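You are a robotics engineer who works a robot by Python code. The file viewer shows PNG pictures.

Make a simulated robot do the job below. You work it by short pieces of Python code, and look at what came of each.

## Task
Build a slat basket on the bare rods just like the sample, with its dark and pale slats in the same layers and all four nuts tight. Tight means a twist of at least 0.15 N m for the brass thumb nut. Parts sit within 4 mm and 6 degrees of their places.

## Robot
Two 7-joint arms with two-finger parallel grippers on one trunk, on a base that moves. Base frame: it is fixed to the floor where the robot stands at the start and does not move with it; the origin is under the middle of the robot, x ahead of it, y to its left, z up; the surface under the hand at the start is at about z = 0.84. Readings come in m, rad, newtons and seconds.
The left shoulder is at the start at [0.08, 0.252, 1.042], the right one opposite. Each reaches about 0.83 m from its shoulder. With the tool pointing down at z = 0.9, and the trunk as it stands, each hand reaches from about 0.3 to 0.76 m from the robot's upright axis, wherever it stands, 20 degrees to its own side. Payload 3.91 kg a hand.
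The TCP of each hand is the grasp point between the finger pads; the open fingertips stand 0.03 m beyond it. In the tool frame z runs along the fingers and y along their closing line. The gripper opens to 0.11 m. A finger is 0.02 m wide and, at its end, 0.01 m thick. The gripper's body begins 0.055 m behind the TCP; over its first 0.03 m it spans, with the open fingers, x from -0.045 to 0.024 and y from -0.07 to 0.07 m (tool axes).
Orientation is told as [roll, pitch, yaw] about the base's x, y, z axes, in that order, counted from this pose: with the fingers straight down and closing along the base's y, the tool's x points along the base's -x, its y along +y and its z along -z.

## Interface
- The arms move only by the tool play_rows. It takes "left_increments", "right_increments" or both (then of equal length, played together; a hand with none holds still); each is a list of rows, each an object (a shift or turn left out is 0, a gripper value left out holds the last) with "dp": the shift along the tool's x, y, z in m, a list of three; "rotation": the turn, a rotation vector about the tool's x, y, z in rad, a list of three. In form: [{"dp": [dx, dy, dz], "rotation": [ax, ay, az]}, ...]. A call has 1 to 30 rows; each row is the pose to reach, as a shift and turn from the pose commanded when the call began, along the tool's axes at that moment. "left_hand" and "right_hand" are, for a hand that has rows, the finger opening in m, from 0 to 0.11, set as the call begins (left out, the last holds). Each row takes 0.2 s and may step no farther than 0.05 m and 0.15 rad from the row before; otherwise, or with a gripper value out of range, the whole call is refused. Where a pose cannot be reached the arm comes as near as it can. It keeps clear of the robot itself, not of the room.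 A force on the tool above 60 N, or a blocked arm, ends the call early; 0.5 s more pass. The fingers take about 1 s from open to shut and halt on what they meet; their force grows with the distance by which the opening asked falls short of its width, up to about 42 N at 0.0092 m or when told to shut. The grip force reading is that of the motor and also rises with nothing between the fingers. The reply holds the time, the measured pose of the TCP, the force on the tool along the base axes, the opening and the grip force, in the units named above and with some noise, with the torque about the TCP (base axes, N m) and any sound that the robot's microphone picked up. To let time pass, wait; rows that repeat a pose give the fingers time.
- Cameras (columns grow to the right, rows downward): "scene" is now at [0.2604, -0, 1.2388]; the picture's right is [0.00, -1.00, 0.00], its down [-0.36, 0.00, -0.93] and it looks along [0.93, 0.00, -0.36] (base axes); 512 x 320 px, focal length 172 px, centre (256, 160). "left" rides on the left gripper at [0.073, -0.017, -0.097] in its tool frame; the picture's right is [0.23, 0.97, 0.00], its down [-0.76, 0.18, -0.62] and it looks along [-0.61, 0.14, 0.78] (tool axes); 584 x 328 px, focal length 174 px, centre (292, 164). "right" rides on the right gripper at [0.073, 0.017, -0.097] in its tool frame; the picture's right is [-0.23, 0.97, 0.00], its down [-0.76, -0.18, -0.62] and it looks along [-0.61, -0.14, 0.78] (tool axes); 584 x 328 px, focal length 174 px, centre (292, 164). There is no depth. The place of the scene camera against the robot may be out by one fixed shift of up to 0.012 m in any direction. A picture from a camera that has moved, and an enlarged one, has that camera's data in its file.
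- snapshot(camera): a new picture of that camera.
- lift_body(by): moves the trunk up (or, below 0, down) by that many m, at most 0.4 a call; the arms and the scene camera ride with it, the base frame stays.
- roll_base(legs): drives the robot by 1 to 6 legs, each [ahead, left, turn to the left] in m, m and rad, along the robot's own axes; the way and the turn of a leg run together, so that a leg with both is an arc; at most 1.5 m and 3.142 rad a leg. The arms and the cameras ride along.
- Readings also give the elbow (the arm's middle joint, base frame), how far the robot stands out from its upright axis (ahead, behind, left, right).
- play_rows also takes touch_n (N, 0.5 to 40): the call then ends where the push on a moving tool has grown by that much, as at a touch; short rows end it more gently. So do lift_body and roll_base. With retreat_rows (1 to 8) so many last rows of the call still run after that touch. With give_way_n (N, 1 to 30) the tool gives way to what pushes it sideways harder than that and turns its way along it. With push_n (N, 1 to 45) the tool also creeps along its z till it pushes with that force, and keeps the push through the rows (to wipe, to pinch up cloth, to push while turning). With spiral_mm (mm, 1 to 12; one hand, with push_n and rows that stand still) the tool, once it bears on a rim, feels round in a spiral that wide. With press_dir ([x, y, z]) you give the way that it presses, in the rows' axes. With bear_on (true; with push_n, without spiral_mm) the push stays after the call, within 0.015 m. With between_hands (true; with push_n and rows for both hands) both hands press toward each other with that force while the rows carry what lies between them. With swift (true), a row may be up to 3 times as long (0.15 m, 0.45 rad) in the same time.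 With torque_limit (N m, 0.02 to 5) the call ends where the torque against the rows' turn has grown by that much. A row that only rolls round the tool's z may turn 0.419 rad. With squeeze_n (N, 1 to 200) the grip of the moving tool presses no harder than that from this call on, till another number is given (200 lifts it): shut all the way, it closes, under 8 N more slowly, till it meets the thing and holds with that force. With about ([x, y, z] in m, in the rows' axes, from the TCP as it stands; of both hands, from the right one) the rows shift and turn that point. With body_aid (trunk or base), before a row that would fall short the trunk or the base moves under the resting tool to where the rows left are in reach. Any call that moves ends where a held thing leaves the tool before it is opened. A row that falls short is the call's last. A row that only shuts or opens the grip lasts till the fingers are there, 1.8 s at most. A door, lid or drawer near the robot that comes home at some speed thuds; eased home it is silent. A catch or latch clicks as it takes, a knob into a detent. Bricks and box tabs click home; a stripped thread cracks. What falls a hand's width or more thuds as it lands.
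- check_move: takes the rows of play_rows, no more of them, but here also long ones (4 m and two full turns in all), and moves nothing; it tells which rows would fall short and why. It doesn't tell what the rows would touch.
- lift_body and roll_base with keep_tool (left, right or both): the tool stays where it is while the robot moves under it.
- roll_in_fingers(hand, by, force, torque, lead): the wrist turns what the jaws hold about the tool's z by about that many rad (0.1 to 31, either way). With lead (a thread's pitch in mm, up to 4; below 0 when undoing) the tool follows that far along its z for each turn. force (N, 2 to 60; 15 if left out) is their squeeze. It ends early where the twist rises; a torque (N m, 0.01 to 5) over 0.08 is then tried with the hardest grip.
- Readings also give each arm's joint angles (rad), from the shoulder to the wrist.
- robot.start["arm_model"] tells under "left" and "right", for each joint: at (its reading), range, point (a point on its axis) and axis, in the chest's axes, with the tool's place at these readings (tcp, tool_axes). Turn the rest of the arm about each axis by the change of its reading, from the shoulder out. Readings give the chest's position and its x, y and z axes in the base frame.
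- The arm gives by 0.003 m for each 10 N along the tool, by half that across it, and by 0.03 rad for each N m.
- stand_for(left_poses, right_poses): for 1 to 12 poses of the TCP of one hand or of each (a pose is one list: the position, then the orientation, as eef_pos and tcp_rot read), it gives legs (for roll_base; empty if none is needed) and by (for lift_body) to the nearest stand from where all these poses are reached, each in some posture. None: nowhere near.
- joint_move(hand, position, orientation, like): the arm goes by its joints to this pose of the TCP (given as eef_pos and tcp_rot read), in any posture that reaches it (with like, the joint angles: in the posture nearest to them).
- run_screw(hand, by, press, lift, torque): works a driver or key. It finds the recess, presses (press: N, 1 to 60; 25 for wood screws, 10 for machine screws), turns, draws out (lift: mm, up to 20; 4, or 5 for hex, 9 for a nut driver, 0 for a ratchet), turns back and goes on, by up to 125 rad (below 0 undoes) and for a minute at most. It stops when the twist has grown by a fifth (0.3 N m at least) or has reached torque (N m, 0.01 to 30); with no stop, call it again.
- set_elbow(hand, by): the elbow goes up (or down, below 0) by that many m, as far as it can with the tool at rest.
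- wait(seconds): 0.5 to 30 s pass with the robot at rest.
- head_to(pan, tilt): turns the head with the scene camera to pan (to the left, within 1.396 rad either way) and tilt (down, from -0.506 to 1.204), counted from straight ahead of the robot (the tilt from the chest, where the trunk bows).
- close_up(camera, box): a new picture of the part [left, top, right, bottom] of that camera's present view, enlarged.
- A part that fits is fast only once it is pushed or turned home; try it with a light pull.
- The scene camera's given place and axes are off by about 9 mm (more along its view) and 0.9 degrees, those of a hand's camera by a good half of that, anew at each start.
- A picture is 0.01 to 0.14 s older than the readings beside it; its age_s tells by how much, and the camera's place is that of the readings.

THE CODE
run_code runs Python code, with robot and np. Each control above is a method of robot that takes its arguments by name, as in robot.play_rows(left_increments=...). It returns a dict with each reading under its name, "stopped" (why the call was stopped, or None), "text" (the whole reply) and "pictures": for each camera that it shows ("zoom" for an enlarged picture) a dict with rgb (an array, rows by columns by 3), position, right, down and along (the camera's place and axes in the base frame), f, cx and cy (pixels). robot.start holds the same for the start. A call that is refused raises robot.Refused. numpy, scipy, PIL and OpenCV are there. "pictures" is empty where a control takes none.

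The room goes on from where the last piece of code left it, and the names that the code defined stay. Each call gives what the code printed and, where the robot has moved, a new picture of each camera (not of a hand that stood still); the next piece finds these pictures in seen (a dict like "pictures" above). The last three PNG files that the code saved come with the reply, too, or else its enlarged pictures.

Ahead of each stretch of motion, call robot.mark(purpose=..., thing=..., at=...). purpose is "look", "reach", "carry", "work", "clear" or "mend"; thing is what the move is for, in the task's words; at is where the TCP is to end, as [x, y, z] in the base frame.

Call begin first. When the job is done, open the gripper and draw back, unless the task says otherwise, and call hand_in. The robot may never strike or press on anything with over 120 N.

Request:
begin()

```text
The code runs in /workdir/runs/start0.
clock: 0.0
left_eef_pos: [0.3489, 0.1098, 1.1631]
left_tcp_rot: [0.0, -0.001, 0.003]
left_force: [-0.7, 0.7, -0.3]
left_moment: [-0.02, 0.01, 0.0]
left_gripper_width: 0.1099
left_grasp_force: 0.1
left_joint angles: [2.669, 0.475, -1.145, 1.843, -0.883, 2.011, -1.508]
left_elbow: [0.3433, 0.3791, 1.2027]
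right_eef_pos: [0.5441, -0.2972, 1.087]
right_tcp_rot: [0.001, 0.0, 0.003]
right_force: [0.6, -0.3, 0.9]
right_moment: [-0.01, -0.02, 0.02]
right_gripper_width: 0.1105
right_grasp_force: 0.1
right_joint angles: [2.52, 0.768, -1.41, 1.44, -1.344, 2.011, -2.396]
right_elbow: [0.3185, -0.4601, 1.1404]
trunk travel left (down, up): [-0.303, 0.211]
robot x, y, heading: [-0.0003, -0.0004, -0.003]
stands out: [0.596, 0.315, 0.451, 0.534]
chest position: [0.0634, 0.0007, 1.052]
chest axes: [[0.8345, 0.0, -0.551], [0.0, 1.0, 0.0], [0.551, 0.0, 0.8345]]
head pan, tilt: [0.0, 0.372]
at 0 s; pictures: scene, right, left
```

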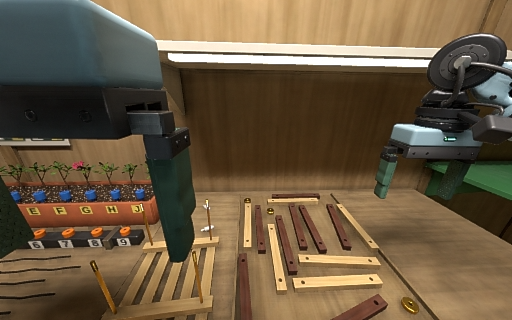

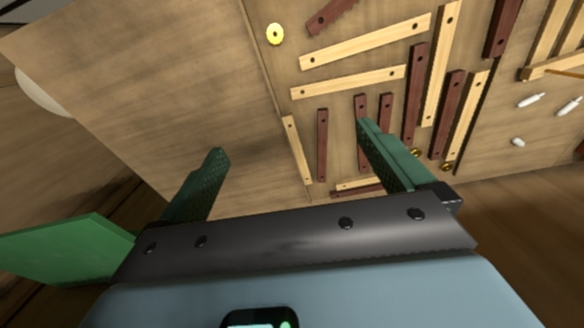

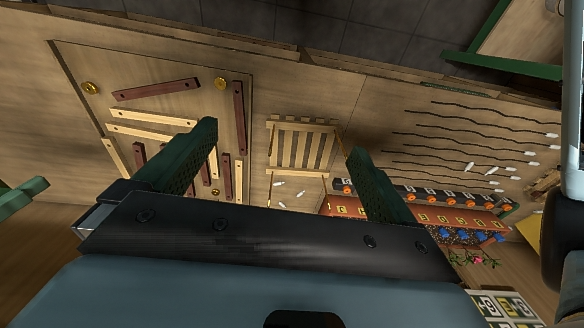

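```python
import os, pickle
from PIL import Image
print(robot.start.keys())
for k,v in robot.start['pictures'].items():
    print(k,{kk:(vv if kk!='rgb' else vv.shape) for kk,vv in v.items()})
def save(p,name,scale=1):
    im=Image.fromarray(p['rgb'])
    if scale!=1: im=im.resize((im.width*scale,im.height*scale),Image.LANCZOS)
    im.save(name)
r=robot.snapshot(camera='scene'); print(r['text'])
save(r['pictures']['scene'],'s0.png',3)
r=robot.snapshot(camera='left'); save(r['pictures']['left'],'l0.png',3)
r=robot.snapshot(camera='right'); save(r['pictures']['right'],'r0.png',3)
```

```text
dict_keys(['stopped', 'text', 'clock', 'left_eef_pos', 'left_tcp_rot', 'left_force', 'left_moment', 'left_gripper_width', 'left_grasp_force', 'left_joint angles', 'left_elbow', 'right_eef_pos', 'right_tcp_rot', 'right_force', 'right_moment', 'right_gripper_width', 'right_grasp_force', 'right_joint angles', 'right_elbow', 'trunk travel left (down, up)', 'robot x, y, heading', 'stands out', 'chest position', 'chest axes', 'head pan, tilt', 'pictures', 'arm_model'])
scene {'position': array([ 0.2604, -0.    ,  1.2388]), 'right': array([ 0., -1.,  0.]), 'down': array([-0.3625,  0.    , -0.932 ]), 'along': array([ 0.932 ,  0.    , -0.3625]), 'f': 171.6, 'cx': 256.0, 'cy': 160.0, 'age_s': 0.034, 'rgb': (320, 512, 3)}
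right {'position': array([ 0.4686, -0.2788,  1.1835]), 'right': array([ 0.2275,  0.9738, -0.0014]), 'down': array([ 0.7611, -0.1768,  0.6241]), 'along': array([ 0.6075, -0.1431, -0.7814]), 'f': 173.9, 'cx': 292.0, 'cy': 164.0, 'age_s': 0.037, 'rgb': (328, 584, 3)}
left {'position': array([0.2753, 0.0937, 1.2611]), 'right': array([-0.2286,  0.9735, -0.002 ]), 'down': array([0.7619, 0.1802, 0.6221]), 'along': array([ 0.606 ,  0.1407, -0.7829]), 'f': 173.9, 'cx': 292.0, 'cy': 164.0, 'age_s': 0.034, 'rgb': (328, 584, 3)}
taken
at 0 s; pictures: s0.png, l0.png, r0.png
```

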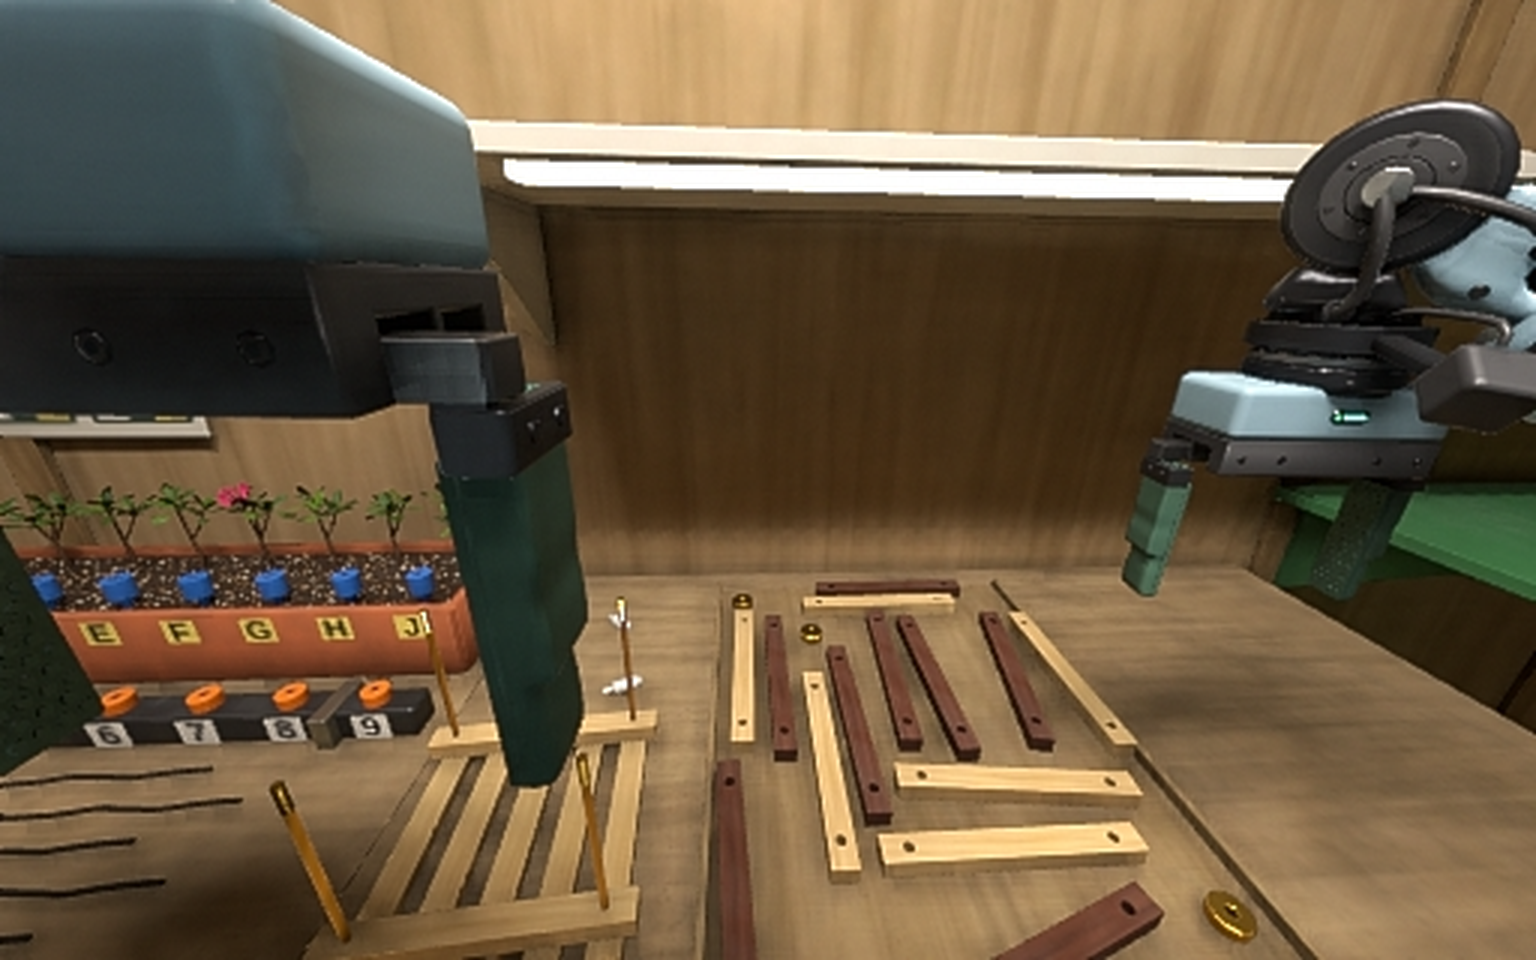

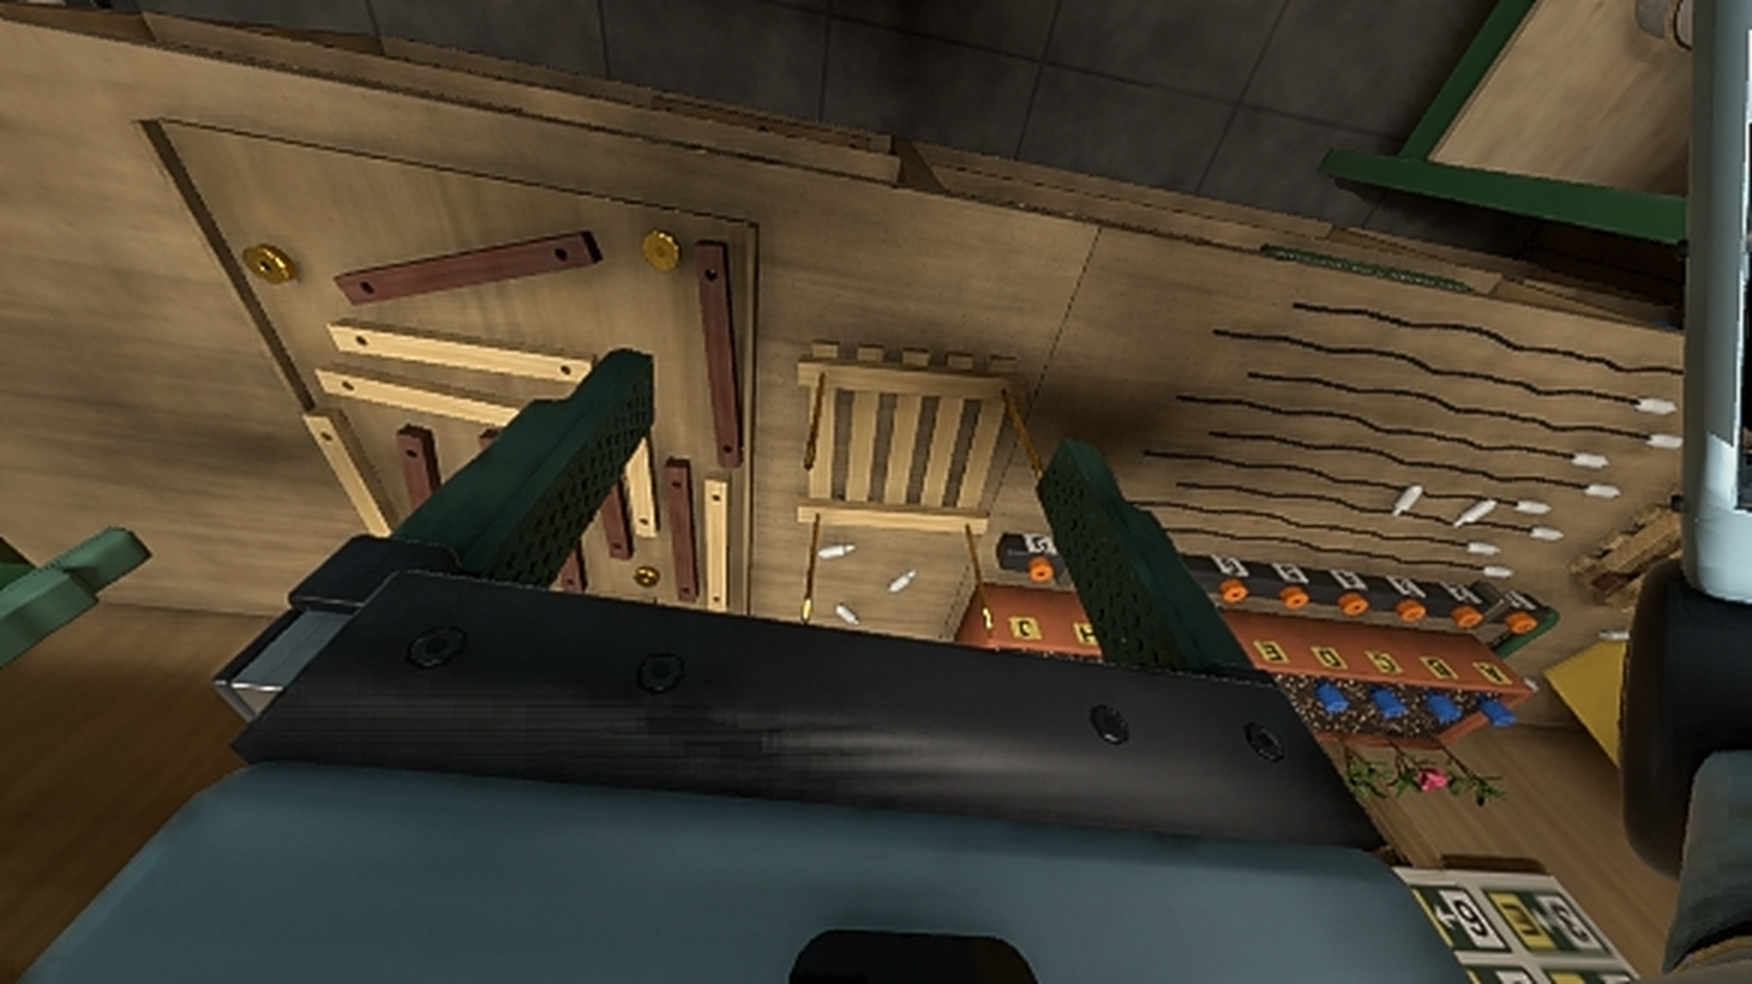

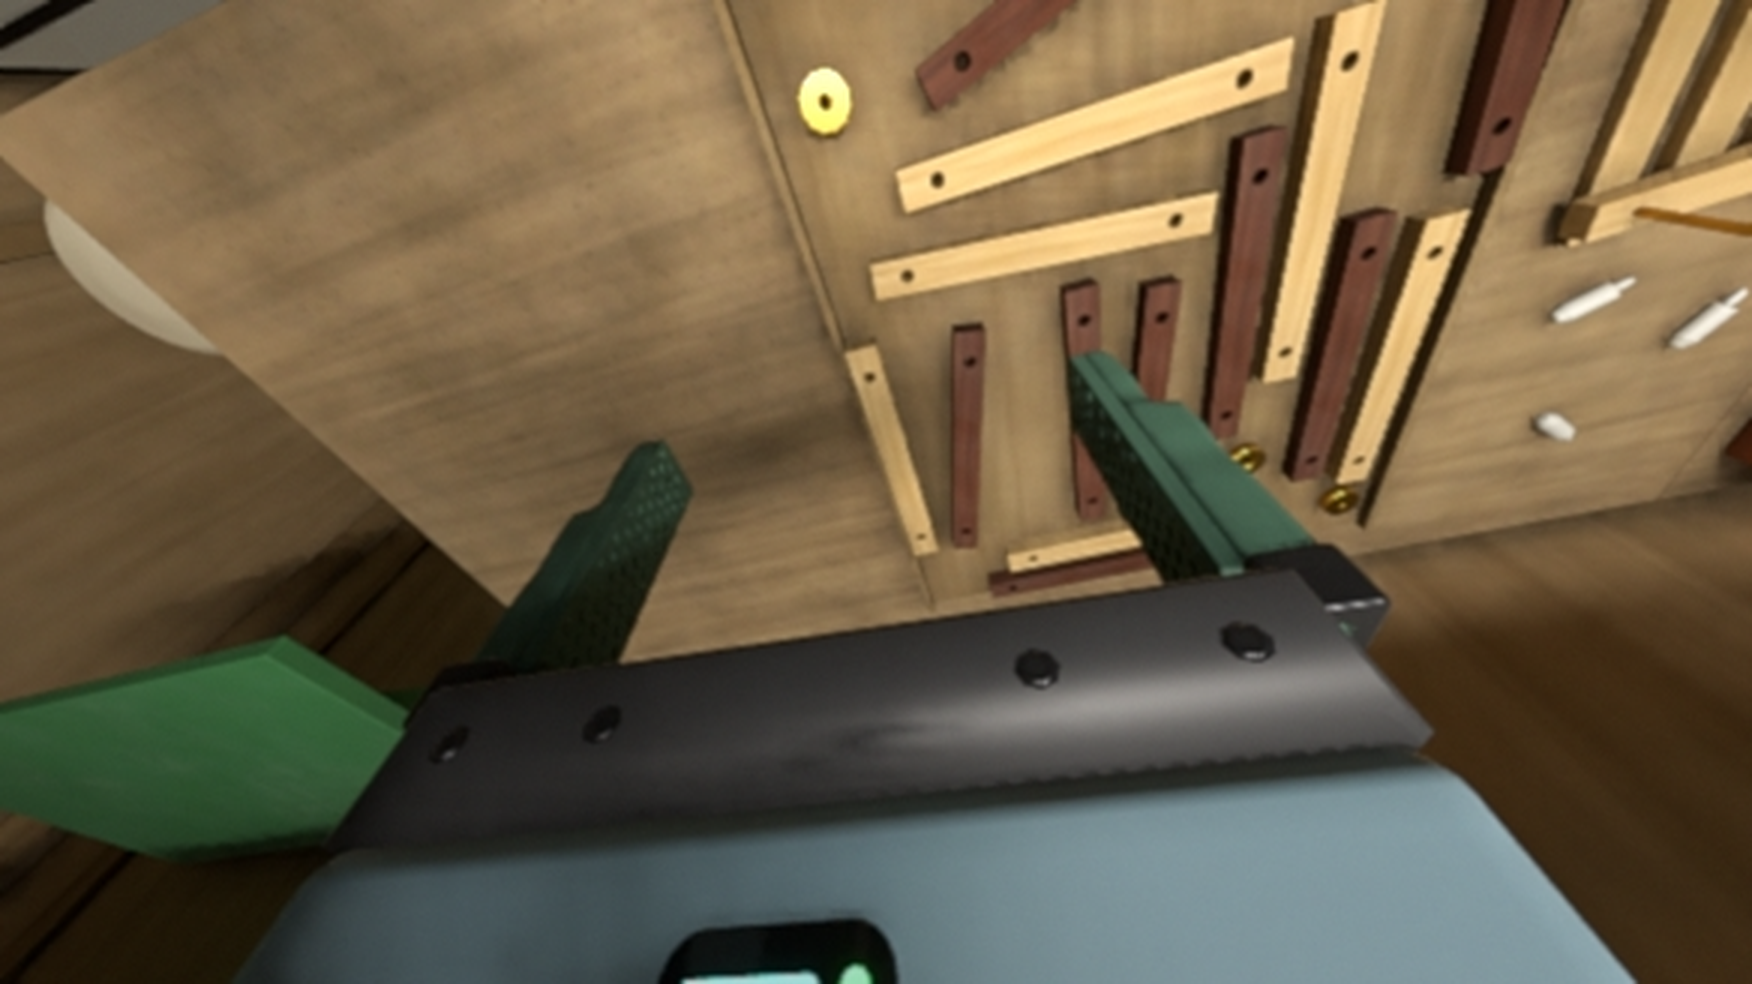

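```python
S={}
r=robot.close_up(camera='left',box=[490,140,584,230]); print(r['text'], r['pictures'].keys()); 
z=r['pictures']['zoom']; print({kk:(vv if kk!='rgb' else vv.shape) for kk,vv in z.items()}); save(z,'a.png')
r=robot.close_up(camera='left',box=[250,105,360,215]); save(r['pictures']['zoom'],'b.png'); S['left_rods0']=r['pictures']['zoom']
r=robot.close_up(camera='scene',box=[80,190,230,320]); save(r['pictures']['zoom'],'c.png'); S['scene_rods0']=r['pictures']['zoom']
print(robot.start['arm_model'])
```

```text
3.64 times; it has an f, cx and cy of its own dict_keys(['zoom'])
{'position': array([0.2753, 0.0937, 1.2611]), 'right': array([-0.2286,  0.9735, -0.002 ]), 'down': array([0.7619, 0.1802, 0.6221]), 'along': array([ 0.606 ,  0.1407, -0.7829]), 'f': 633.8, 'cx': -480.2, 'cy': 87.5, 'age_s': 0.034, 'rgb': (328, 584, 3)}
{'left': {'at': [2.66896, 0.47525, -1.14424, 1.84377, -0.88279, 2.00992, -1.50779], 'range': [[-1.15192, 2.96706], [-0.40143, 2.56563], [-2.56563, 2.56563], [0.03491, 2.51327], [-2.86234, 2.86234], [-2.00713, 2.00713], [-3.00197, 3.00197]], 'point': [[0.02, 0.182, 0.0], [0.02, 0.252, 0.0], [0.0604, 0.2977, 0.079], [0.1493, 0.38, 0.2803], [0.1319, 0.2979, 0.3396], [0.0732, 0.1093, 0.4075], [0.1034, 0.1092, 0.3616]], 'axis': [[0.0, -1.0, 0.0], [-0.8904, 0.0, 0.4552], [-0.4048, -0.4575, -0.7917], [0.8968, -0.368, -0.2458], [0.2814, 0.9029, -0.3251], [0.8333, -0.0619, 0.5494], [-0.5504, 0.0012, 0.8349]], 'slides': [False, False, False, False, False, False, False], 'tcp': [0.1777, 0.109, 0.2489], 'tool_axes': [[-0.8349, -0.0011, -0.5504], [-0.0002, 1.0, -0.0016], [0.5504, -0.0012, -0.8349]]}, 'right': {'at': [2.52113, 0.7676, -1.41005, 1.43955, -1.34373, 2.00992, -2.39704], 'range': [[-1.15192, 2.96706], [-0.40143, 2.56563], [-2.56563, 2.56563], [0.03491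, 2.51327], [-2.86234, 2.86234], [-2.00713, 2.00713], [-3.00197, 3.00197]], 'point': [[0.02, -0.182, 0.0], [0.02, -0.252, 0.0], [0.0618, -0.3213, 0.0585], [0.1673, -0.4618, 0.2144], [0.2102, -0.4249, 0.3002], [0.2772, -0.2968, 0.4509], [0.3075, -0.2968, 0.4051]], 'axis': [[0.0, -1.0, 0.0], [0.8136, 0.0, -0.5814], [0.4184, -0.6944, 0.5855], [-0.8677, -0.1152, 0.4835], [0.3207, 0.6134, 0.7217], [-0.5652, 0.7354, -0.3738], [0.5515, -0.0001, -0.8342]], 'slides': [False, False, False, False, False, False, False], 'tcp': [0.382, -0.2968, 0.2924], 'tool_axes': [[-0.8342, 0.0, -0.5515], [0.0, 1.0, -0.0001], [0.5515, -0.0001, -0.8342]]}}
at 0 s; pictures: a.png, b.png, c.png
```

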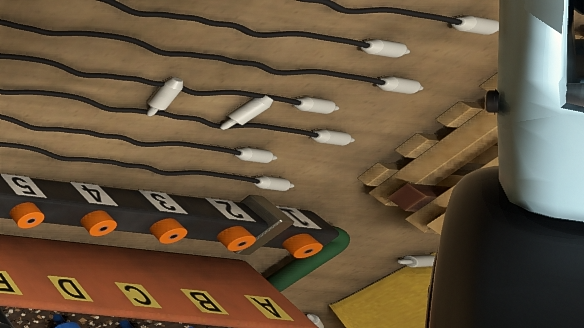

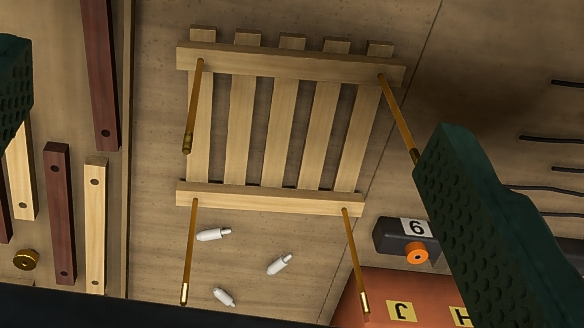

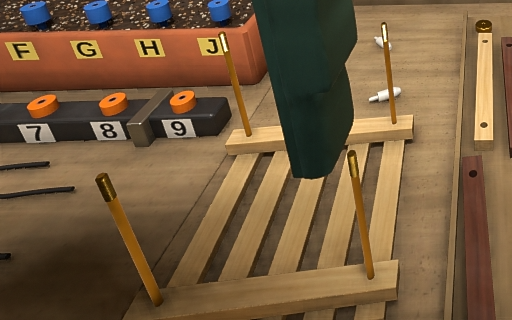

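```python
robot.mark(purpose='look',thing='sample basket',at=[0.349,0.11,1.163])
r=robot.head_to(pan=1.2,tilt=0.372); print(r['text'])
p=r['pictures']['scene']; print({kk:(vv if kk!='rgb' else vv.shape) for kk,vv in p.items()}); save(p,'a.png',2)
```

```text
clock: 1.8
left_eef_pos: [0.3489, 0.1098, 1.163]
left_tcp_rot: [0.0, -0.001, 0.003]
left_force: [0.2, 0.2, 0.5]
left_moment: [0.01, 0.0, -0.01]
left_gripper_width: 0.1099
left_grasp_force: 0.1
left_joint angles: [2.669, 0.475, -1.145, 1.843, -0.883, 2.011, -1.508]
left_elbow: [0.3433, 0.3791, 1.2027]
right_eef_pos: [0.5441, -0.2972, 1.087]
right_tcp_rot: [0.001, 0.0, 0.003]
right_force: [-0.1, 0.0, -0.2]
right_moment: [0.0, 0.0, 0.01]
right_gripper_width: 0.1105
right_grasp_force: 0.1
right_joint angles: [2.52, 0.768, -1.41, 1.44, -1.344, 2.011, -2.396]
right_elbow: [0.3185, -0.4601, 1.1404]
trunk travel left (down, up): [-0.303, 0.211]
robot x, y, heading: [-0.0003, -0.0004, -0.003]
stands out: [0.596, 0.315, 0.451, 0.534]
chest position: [0.0634, 0.0007, 1.052]
chest axes: [[0.8345, 0.0, -0.551], [0.0, 1.0, 0.0], [0.551, 0.0, 0.8345]]
head pan, tilt: [1.201, 0.372]
Traceback (most recent call last):
  File "code3", line 4, in <module>
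    p=r['pictures']['scene']; print({kk:(vv if kk!='rgb' else vv.shape) for kk,vv in p.items()}); save(p,'a.png',2)
      ~~~~~~~~~~~~~^^^^^^^^^
KeyError: 'scene'
at 2 s; pictures: scene
```

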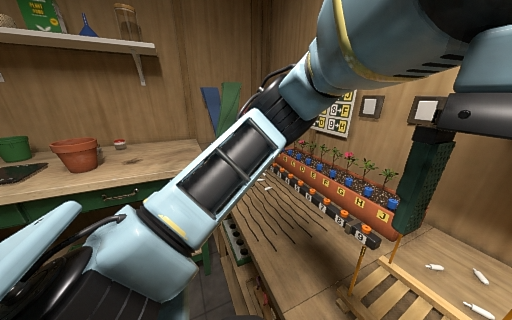

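```python
import time, cv2
print({kk:(vv if kk!='rgb' else vv.shape) for kk,vv in seen['scene'].items()})
def mosaic(cam,box,k=4):
    """stitch close-ups of box into one picture k times enlarged"""
    W,H=(512,320) if cam=='scene' else (584,328)
    tw,th=W/k,H/k
    l,t,rr,b=box
    nx=int(np.ceil((rr-l)/tw-1e-6)); ny=int(np.ceil((b-t)/th-1e-6))
    l=min(l,W-nx*tw); t=min(t,H-ny*th); l=max(l,0); t=max(t,0)
    out=None
    for j in range(ny):
        for i in range(nx):
            z=robot.close_up(camera=cam,box=[l+i*tw,t+j*th,l+(i+1)*tw,t+(j+1)*th])['pictures']['zoom']
            if out is None:
                out=dict(z); out['rgb']=np.zeros((ny*H,nx*W,3),np.uint8); out['tiles']=[]
            out['tiles'].append((i,j,z['f'],z['cx']+i*W,z['cy']+j*H))
            out['rgb'][j*H:(j+1)*H,i*W:(i+1)*W]=z['rgb']
    out['cam']=cam
    return out
t0=time.time()
S['L0']=mosaic('left',[73,0,511,246],4); print(time.time()-t0,S['L0']['tiles'])
S['R0']=mosaic('right',[146,0,584,246],4); print(time.time()-t0,S['R0']['tiles'])
save(S['L0'],'a.png'); save(S['R0'],'b.png')
```

```text
{'position': array([0.1862, 0.1082, 1.2388]), 'right': array([ 0.9326, -0.3608,  0.    ]), 'down': array([-0.131 , -0.3385, -0.9318]), 'along': array([ 0.3362,  0.869 , -0.363 ]), 'f': 171.6, 'cx': 256.0, 'cy': 160.0, 'age_s': 0.03, 'rgb': (320, 512, 3)}
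6.865579843521118 [(0, 0, 695.6, 876.0, 656.0), (1, 0, 695.6, 876.0, 656.0), (2, 0, 695.6, 876.0, 656.0), (0, 1, 695.6, 876.0, 656.0), (1, 1, 695.6, 876.0, 656.0), (2, 1, 695.6, 876.0, 656.0), (0, 2, 695.6, 876.0, 656.0), (1, 2, 695.6, 876.0, 656.0), (2, 2, 695.6, 876.0, 656.0)]
12.328883647918701 [(0, 0, 695.6, 584.0, 656.0), (1, 0, 695.6, 584.0, 656.0), (2, 0, 695.6, 584.0, 656.0), (0, 1, 695.6, 584.0, 656.0), (1, 1, 695.6, 584.0, 656.0), (2, 1, 695.6, 584.0, 656.0), (0, 2, 695.6, 584.0, 656.0), (1, 2, 695.6, 584.0, 656.0), (2, 2, 695.6, 584.0, 656.0)]
at 2 s; pictures: a.png, b.png
```

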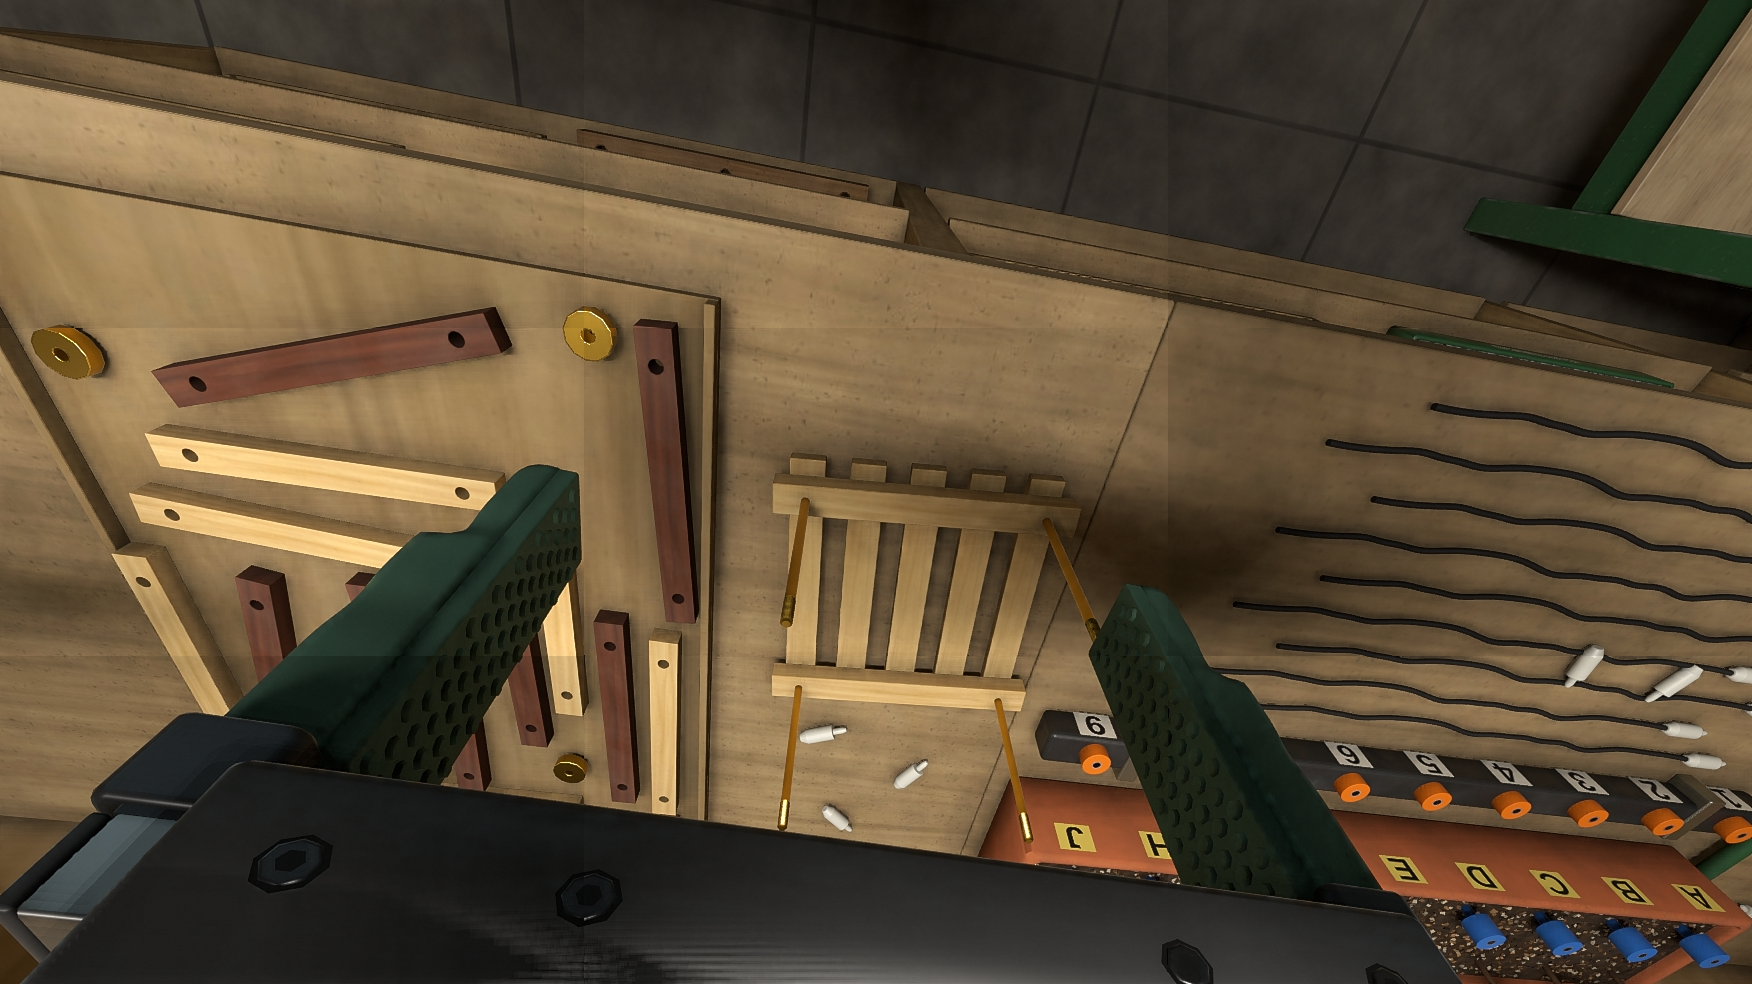

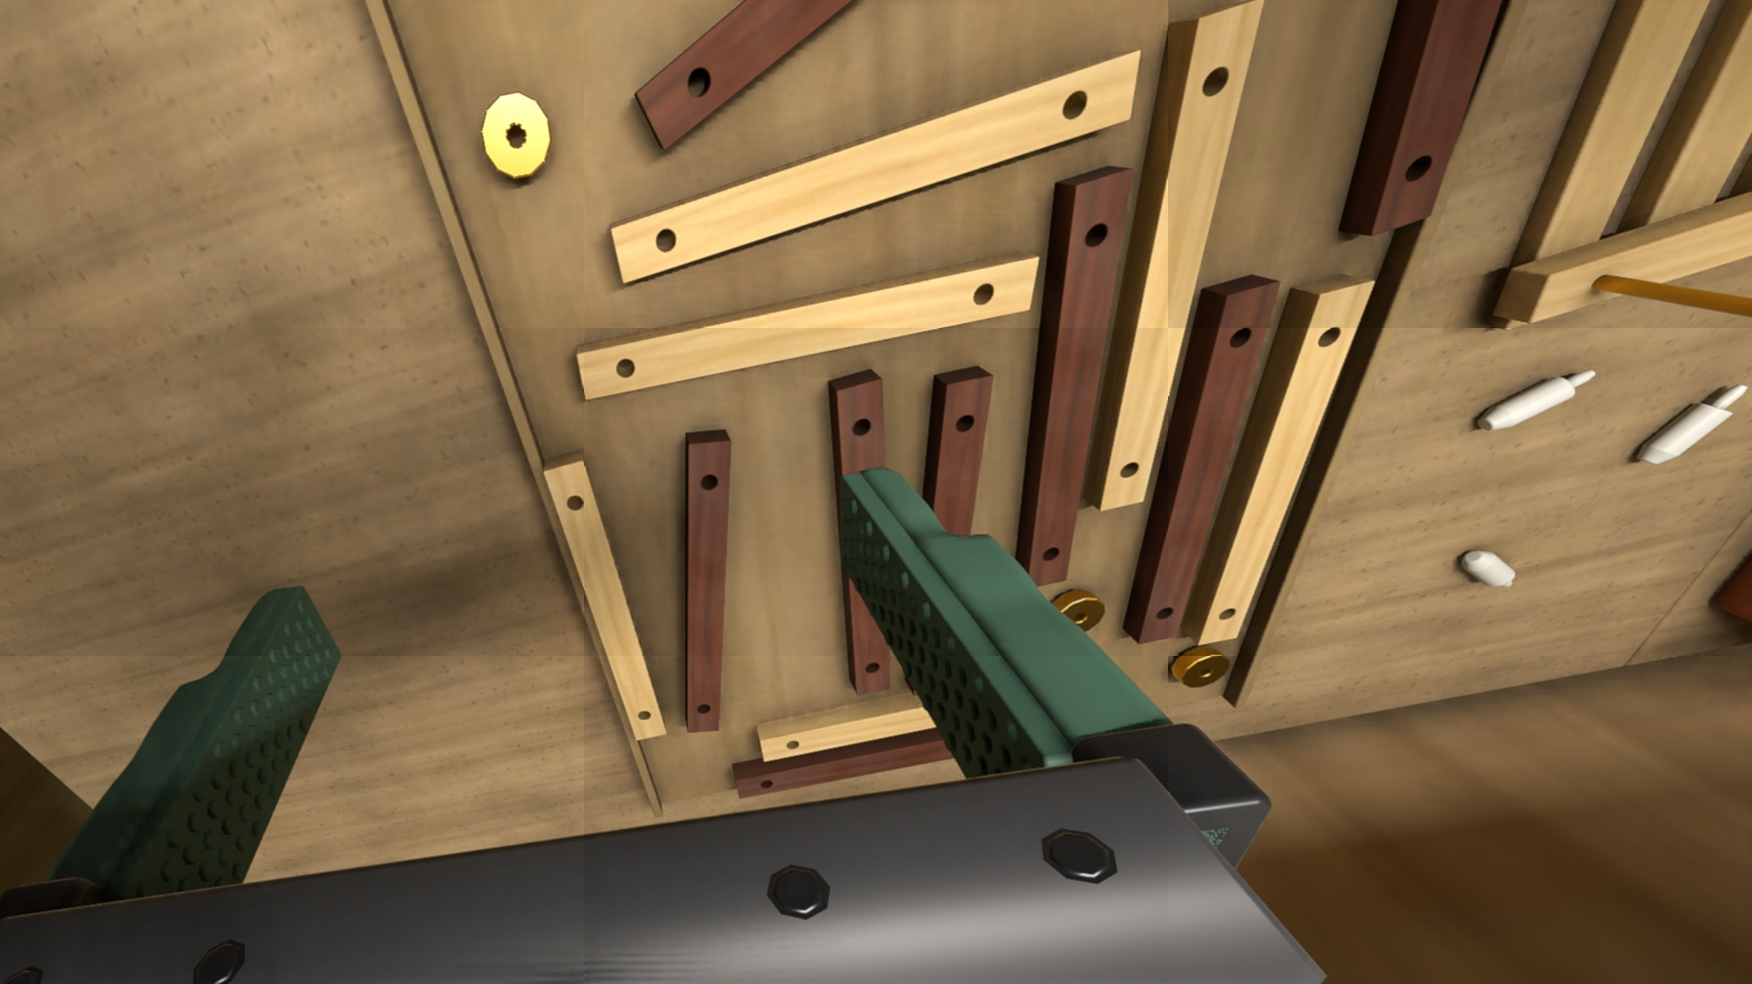

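```python
np.set_printoptions(precision=4,suppress=True,linewidth=160)
from scipy.spatial.transform import Rotation as Rot
from scipy.optimize import least_squares
def ray(p,uv):
    d=p['along']+(uv[0]-p['cx'])/p['f']*p['right']+(uv[1]-p['cy'])/p['f']*p['down']
    return np.array(p['position'],float),d/np.linalg.norm(d)
def onz(p,uv,z):
    o,d=ray(p,uv); return o+d*(z-o[2])/d[2]
def proj(p,X):
    d=np.asarray(X)-p['position']; w=d@p['along']
    return np.stack([p['cx']+p['f']*(d@p['right'])/w,p['cy']+p['f']*(d@p['down'])/w],-1)
def tri(*obs):
    A=np.zeros((3,3));b=np.zeros(3);rs=[ray(p,uv) for p,uv in obs]
    for o,d in rs:
        M=np.eye(3)-np.outer(d,d);A+=M;b+=M@o
    X=np.linalg.solve(A,b)
    return X,np.array([np.linalg.norm(np.cross(X-o,d)) for o,d in rs])
L0,R0=S['L0'],S['R0']
pairs={'nutA':((60,355),(516,135)),'d1r':((198,383),(699,81)),'p1r':((190,455),(666,240)),'p1l':((462,492),(1075,104)),'p2r':((172,515),(625,368)),
'p3n':((143,582),(575,503)),'d2n':((257,604),(709,482)),'d3f':((678,598),(1418,167)),'d4n':((609,646),(1240,337)),'d4f':((623,787),(1164,613)),
'p4n':((663,664),(1329,337)),'p4f':((664,799),(1227,614)),'p5f':((567,695),(1130,469)),'d5f':((532,728),(1051,553)),'nutC':((570,771),(1081,614)),'rodFRbase':((798,688),(1600,283))}
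for k,(a,b) in pairs.items(): print(k,*tri((L0,a),(R0,b)))
sc=S['scene_rods0']
for k,a,b in [('NRb',(805,500),(370,277)),('NRt',(786,622),(351,153)),('NLb',(1047,521),(158,302)),('FRb',(798,688),(393,122)),('FRt',(782,830),(384,23)),('FLb',(998,701),(248,134)),('FLt',(1028,845),(222,33))]:
    print(k,*tri((L0,a),(sc,b)))
```

```text
nutA [ 0.4739 -0.3041  0.8752] [0.0018 0.0018]
d1r [ 0.4739 -0.2389  0.874 ] [0.0016 0.0016]
p1r [ 0.5185 -0.2571  0.8753] [0.0023 0.0023]
p1l [ 0.5105 -0.1097  0.8697] [0.0018 0.0018]
p2r [ 0.562  -0.2812  0.8759] [0.0031 0.0031]
p3n [ 0.6182 -0.3165  0.8771] [0.0037 0.0037]
d2n [ 0.6234 -0.2523  0.8737] [0.0034 0.0034]
d3f [0.5603 0.0214 0.8661] [0.0022 0.0022]
d4n [ 0.6111 -0.0238  0.8679] [0.0028 0.0028]
d4f [ 0.7636 -0.0129  0.8662] [0.0039 0.0039]
p4n [0.6202 0.0141 0.8667] [0.0028 0.0028]
p4f [0.7722 0.0216 0.866 ] [0.0036 0.0036]
p5f [ 0.6652 -0.0546  0.8683] [0.0034 0.0034]
d5f [ 0.7068 -0.0826  0.868 ] [0.0039 0.0039]
nutC [ 0.7555 -0.0567  0.8643] [0.004 0.004]
rodFRbase [0.6219 0.1138 0.8659] [0.0022 0.0022]
NRb [0.451  0.0945 0.9012] [0.0029 0.0029]
NRt [0.4568 0.0958 1.0115] [0.0018 0.0018]
NLb [0.4319 0.2292 0.906 ] [0.0012 0.0012]
FRb [0.5921 0.1133 0.8982] [0.0031 0.0031]
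FRt [0.6088 0.1161 1.0053] [0.0025 0.0025]
FLb [0.572  0.2502 0.901 ] [0.0012 0.0012]
FLt [0.5873 0.2591 1.008 ] [0.0016 0.0016]
at 2 s; pictures: none, as the robot has not moved
```

```python
from scipy.spatial.transform import Slerp
RZ=np.diag([-1.,1,-1])
def Rrpy(rpy): return Rot.from_euler('xyz',rpy).as_matrix()@RZ
def rpyR(R): return Rot.from_matrix(R@RZ).as_euler('xyz')
def Ryaw(y): return Rrpy([0,0,y])
ST={'r':r}
last=robot.start
def upd(r):
    global last
    if 'left_eef_pos' in r: last=r
    return r
def pose(h,r=None):
    r=r or last
    return np.array(r[h+'_eef_pos'],float),Rrpy(r[h+'_tcp_rot'])
def rows_from(h,poses,base=None):
    p0,R0_=base or pose(h)
    return [{'dp':(R0_.T@(p-p0)).tolist(),'rotation':Rot.from_matrix(R0_.T@R).as_rotvec().tolist()} for p,R in poses]
def path(start,wps,v=0.042,w=0.13,blend=0.04,ease=(True,True),n=None):
    """smooth path through waypoints (corners rounded), sampled as rows with easing"""
    P=[start[0]]+[np.array(x[0],float) for x in wps]; Rs=[start[1]]+[x[1] for x in wps]
    # dense polyline with param s (index), corners rounded by quadratic bezier
    pts=[];ss=[]
    L=[np.linalg.norm(P[i+1]-P[i]) for i in range(len(P)-1)]
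    fr=lambda i: min(0.5,blend/max(L[i],1e-9))
    for i in range(len(L)):
        a=fr(i) if i>0 else 0; b=1-fr(i) if i<len(L)-1 else 1
        for t in np.linspace(a,b,60): pts.append(P[i]+(P[i+1]-P[i])*t); ss.append(i+t)
        if i<len(L)-1:
            A=P[i]+(P[i+1]-P[i])*b; c=fr(i+1); C=P[i+1]+(P[i+2]-P[i+1])*c
            for t in np.linspace(0,1,40)[1:-1]:
                pts.append((1-t)**2*A+2*t*(1-t)*P[i+1]+t*t*C); ss.append((1-t)**2*(i+b)+2*t*(1-t)*(i+1)+t*t*(i+1+c))
    pts=np.array(pts); ss=np.clip(np.array(ss),0,len(L))
    rots=Slerp(np.arange(len(Rs)),Rot.from_matrix(np.array(Rs)))(ss)
    dl=np.linalg.norm(np.diff(pts,axis=0),axis=1)/v; da=(rots[:-1].inv()*rots[1:]).magnitude()/w
    u=np.r_[0,np.cumsum(np.maximum(dl,da)+1e-9)]; U=u[-1]
    def prof(N):
        sp=np.ones(N)
        for k,f in enumerate([0.3,0.7]):
            if ease[0] and k<N: sp[k]=min(sp[k],f)
        for k,f in enumerate([0.2,0.5,0.8]):
            if ease[1] and k<N: sp[N-1-k]=min(sp[N-1-k],f)
        return sp
    N=1
    while prof(N).sum()<U: N+=1
    if n: N=n
    c=np.cumsum(prof(N)); c=c/c[-1]*U
    out=[]
    sl=Slerp(np.arange(len(Rs)),Rot.from_matrix(np.array(Rs)))
    for x in c:
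        out.append((np.array([np.interp(x,u,pts[:,k]) for k in range(3)]),sl(np.clip(np.interp(x,u,ss),0,len(L))).as_matrix()))
    return out
def brief(r,hs=('left','right')):
    print('t',r.get('clock'),'stopped:',r.get('stopped'))
    for h in hs:
        print(' ',h,'pos',r[h+'_eef_pos'],'rot',r[h+'_tcp_rot'],'F',r[h+'_force'],'M',r[h+'_moment'],'w',r[h+'_gripper_width'],'gf',r[h+'_grasp_force'],'q',r[h+'_joint angles'])
    known=('clock','left_','right_','trunk travel','robot x','stands out','chest ','head pan')
    for l in r['text'].split('\n'):
        if not l.startswith(known): print('  |',l)
    print('  chest',r['chest position'],'base',r['robot x, y, heading'])
pl=path(pose('left'),[([0.47,0.46,1.09],Ryaw(0.15))])
print(len(pl)); print(robot.check_move(left_increments=rows_from('left',pl))['text'])
# reach of the right hand
for nm,ps in {'rods':[[0.53,0.25,0.88,0,0,0.07],[0.53,0.25,1.02,0,0,0.07],[0.615,0.185,1.02,0,0,1.64],[0.465,0.17,1.02,0,0,1.64]],'far':[[0.86,-0.17,0.885,0,0,1.57],[0.80,0.02,0.885,0,0,0]]}.items():
    print(nm,robot.stand_for(right_poses=ps)['text'])
```

```text
12
every row is in reach
rods legs: [[0.0, 0.15, 0.0], [0.0, 0.0, 0.524]]
by: 0.0
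far legs: [[0.0, -0.075, 0.0], [0.0, 0.0, 1.047]]
by: 0.0
at 2 s; pictures: scene
```

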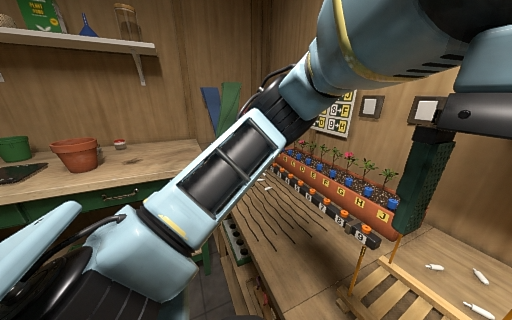

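```python
robot.mark(purpose='look',thing='sample basket',at=[0.47,0.46,1.09])
r=upd(robot.play_rows(left_increments=rows_from('left',pl))); brief(r); print(r['left_elbow'])
```

```text
t 4.7 stopped: None
  left pos [0.4697, 0.4592, 1.0871] rot [-0.003, 0.003, 0.141] F [-0.2, 0.2, 0.4] M [0.01, -0.02, 0.01] w 0.1099 gf 0.1 q [2.871, 1.154, -1.798, 1.539, -1.283, 2.007, -2.581]
  right pos [0.544, -0.2974, 1.0872] rot [0.001, 0.0, 0.003] F [0.1, -0.2, 0.4] M [-0.02, 0.0, -0.04] w 0.1105 gf 0.0 q [2.525, 0.766, -1.408, 1.436, -1.342, 2.014, -2.398]
  | left joints allow a turn about the tool's z of: [0.349, -5.585]
  chest [0.0641, 0.0004, 1.0518] base [-0.0003, -0.0004, -0.003]
[0.2043, 0.5447, 1.1431]
at 5 s; pictures: scene, left
```

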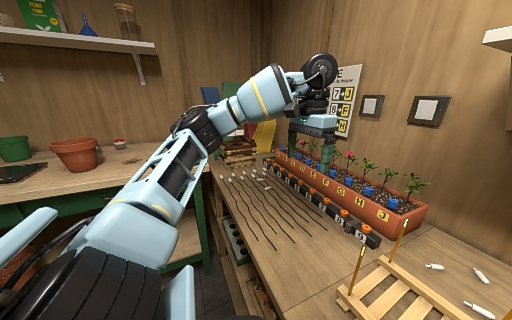

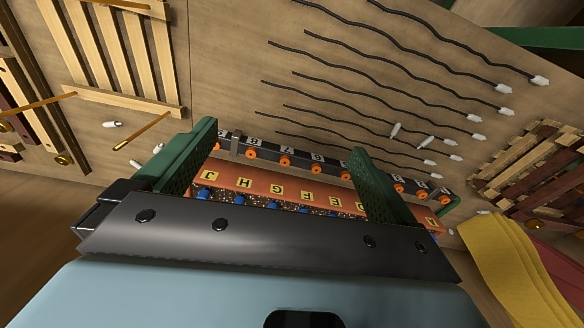

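```python
z=robot.close_up(camera='scene',box=[200,122,285,175])['pictures']['zoom']; S['samp_s']=z; save(z,'a.png',3)
z=mosaic('left',[440,110,584,250],6); S['samp_l']=z; 
Image.fromarray(z['rgb']).rotate(90,expand=True).save('b.png')
S['L1']=mosaic('left',[0,0,194,164],6); save(S['L1'],'c.png')
S['Sc1']=mosaic('scene',[320,200,512,320],6)
```

```text
at 5 s; pictures: a.png, b.png, c.png
```

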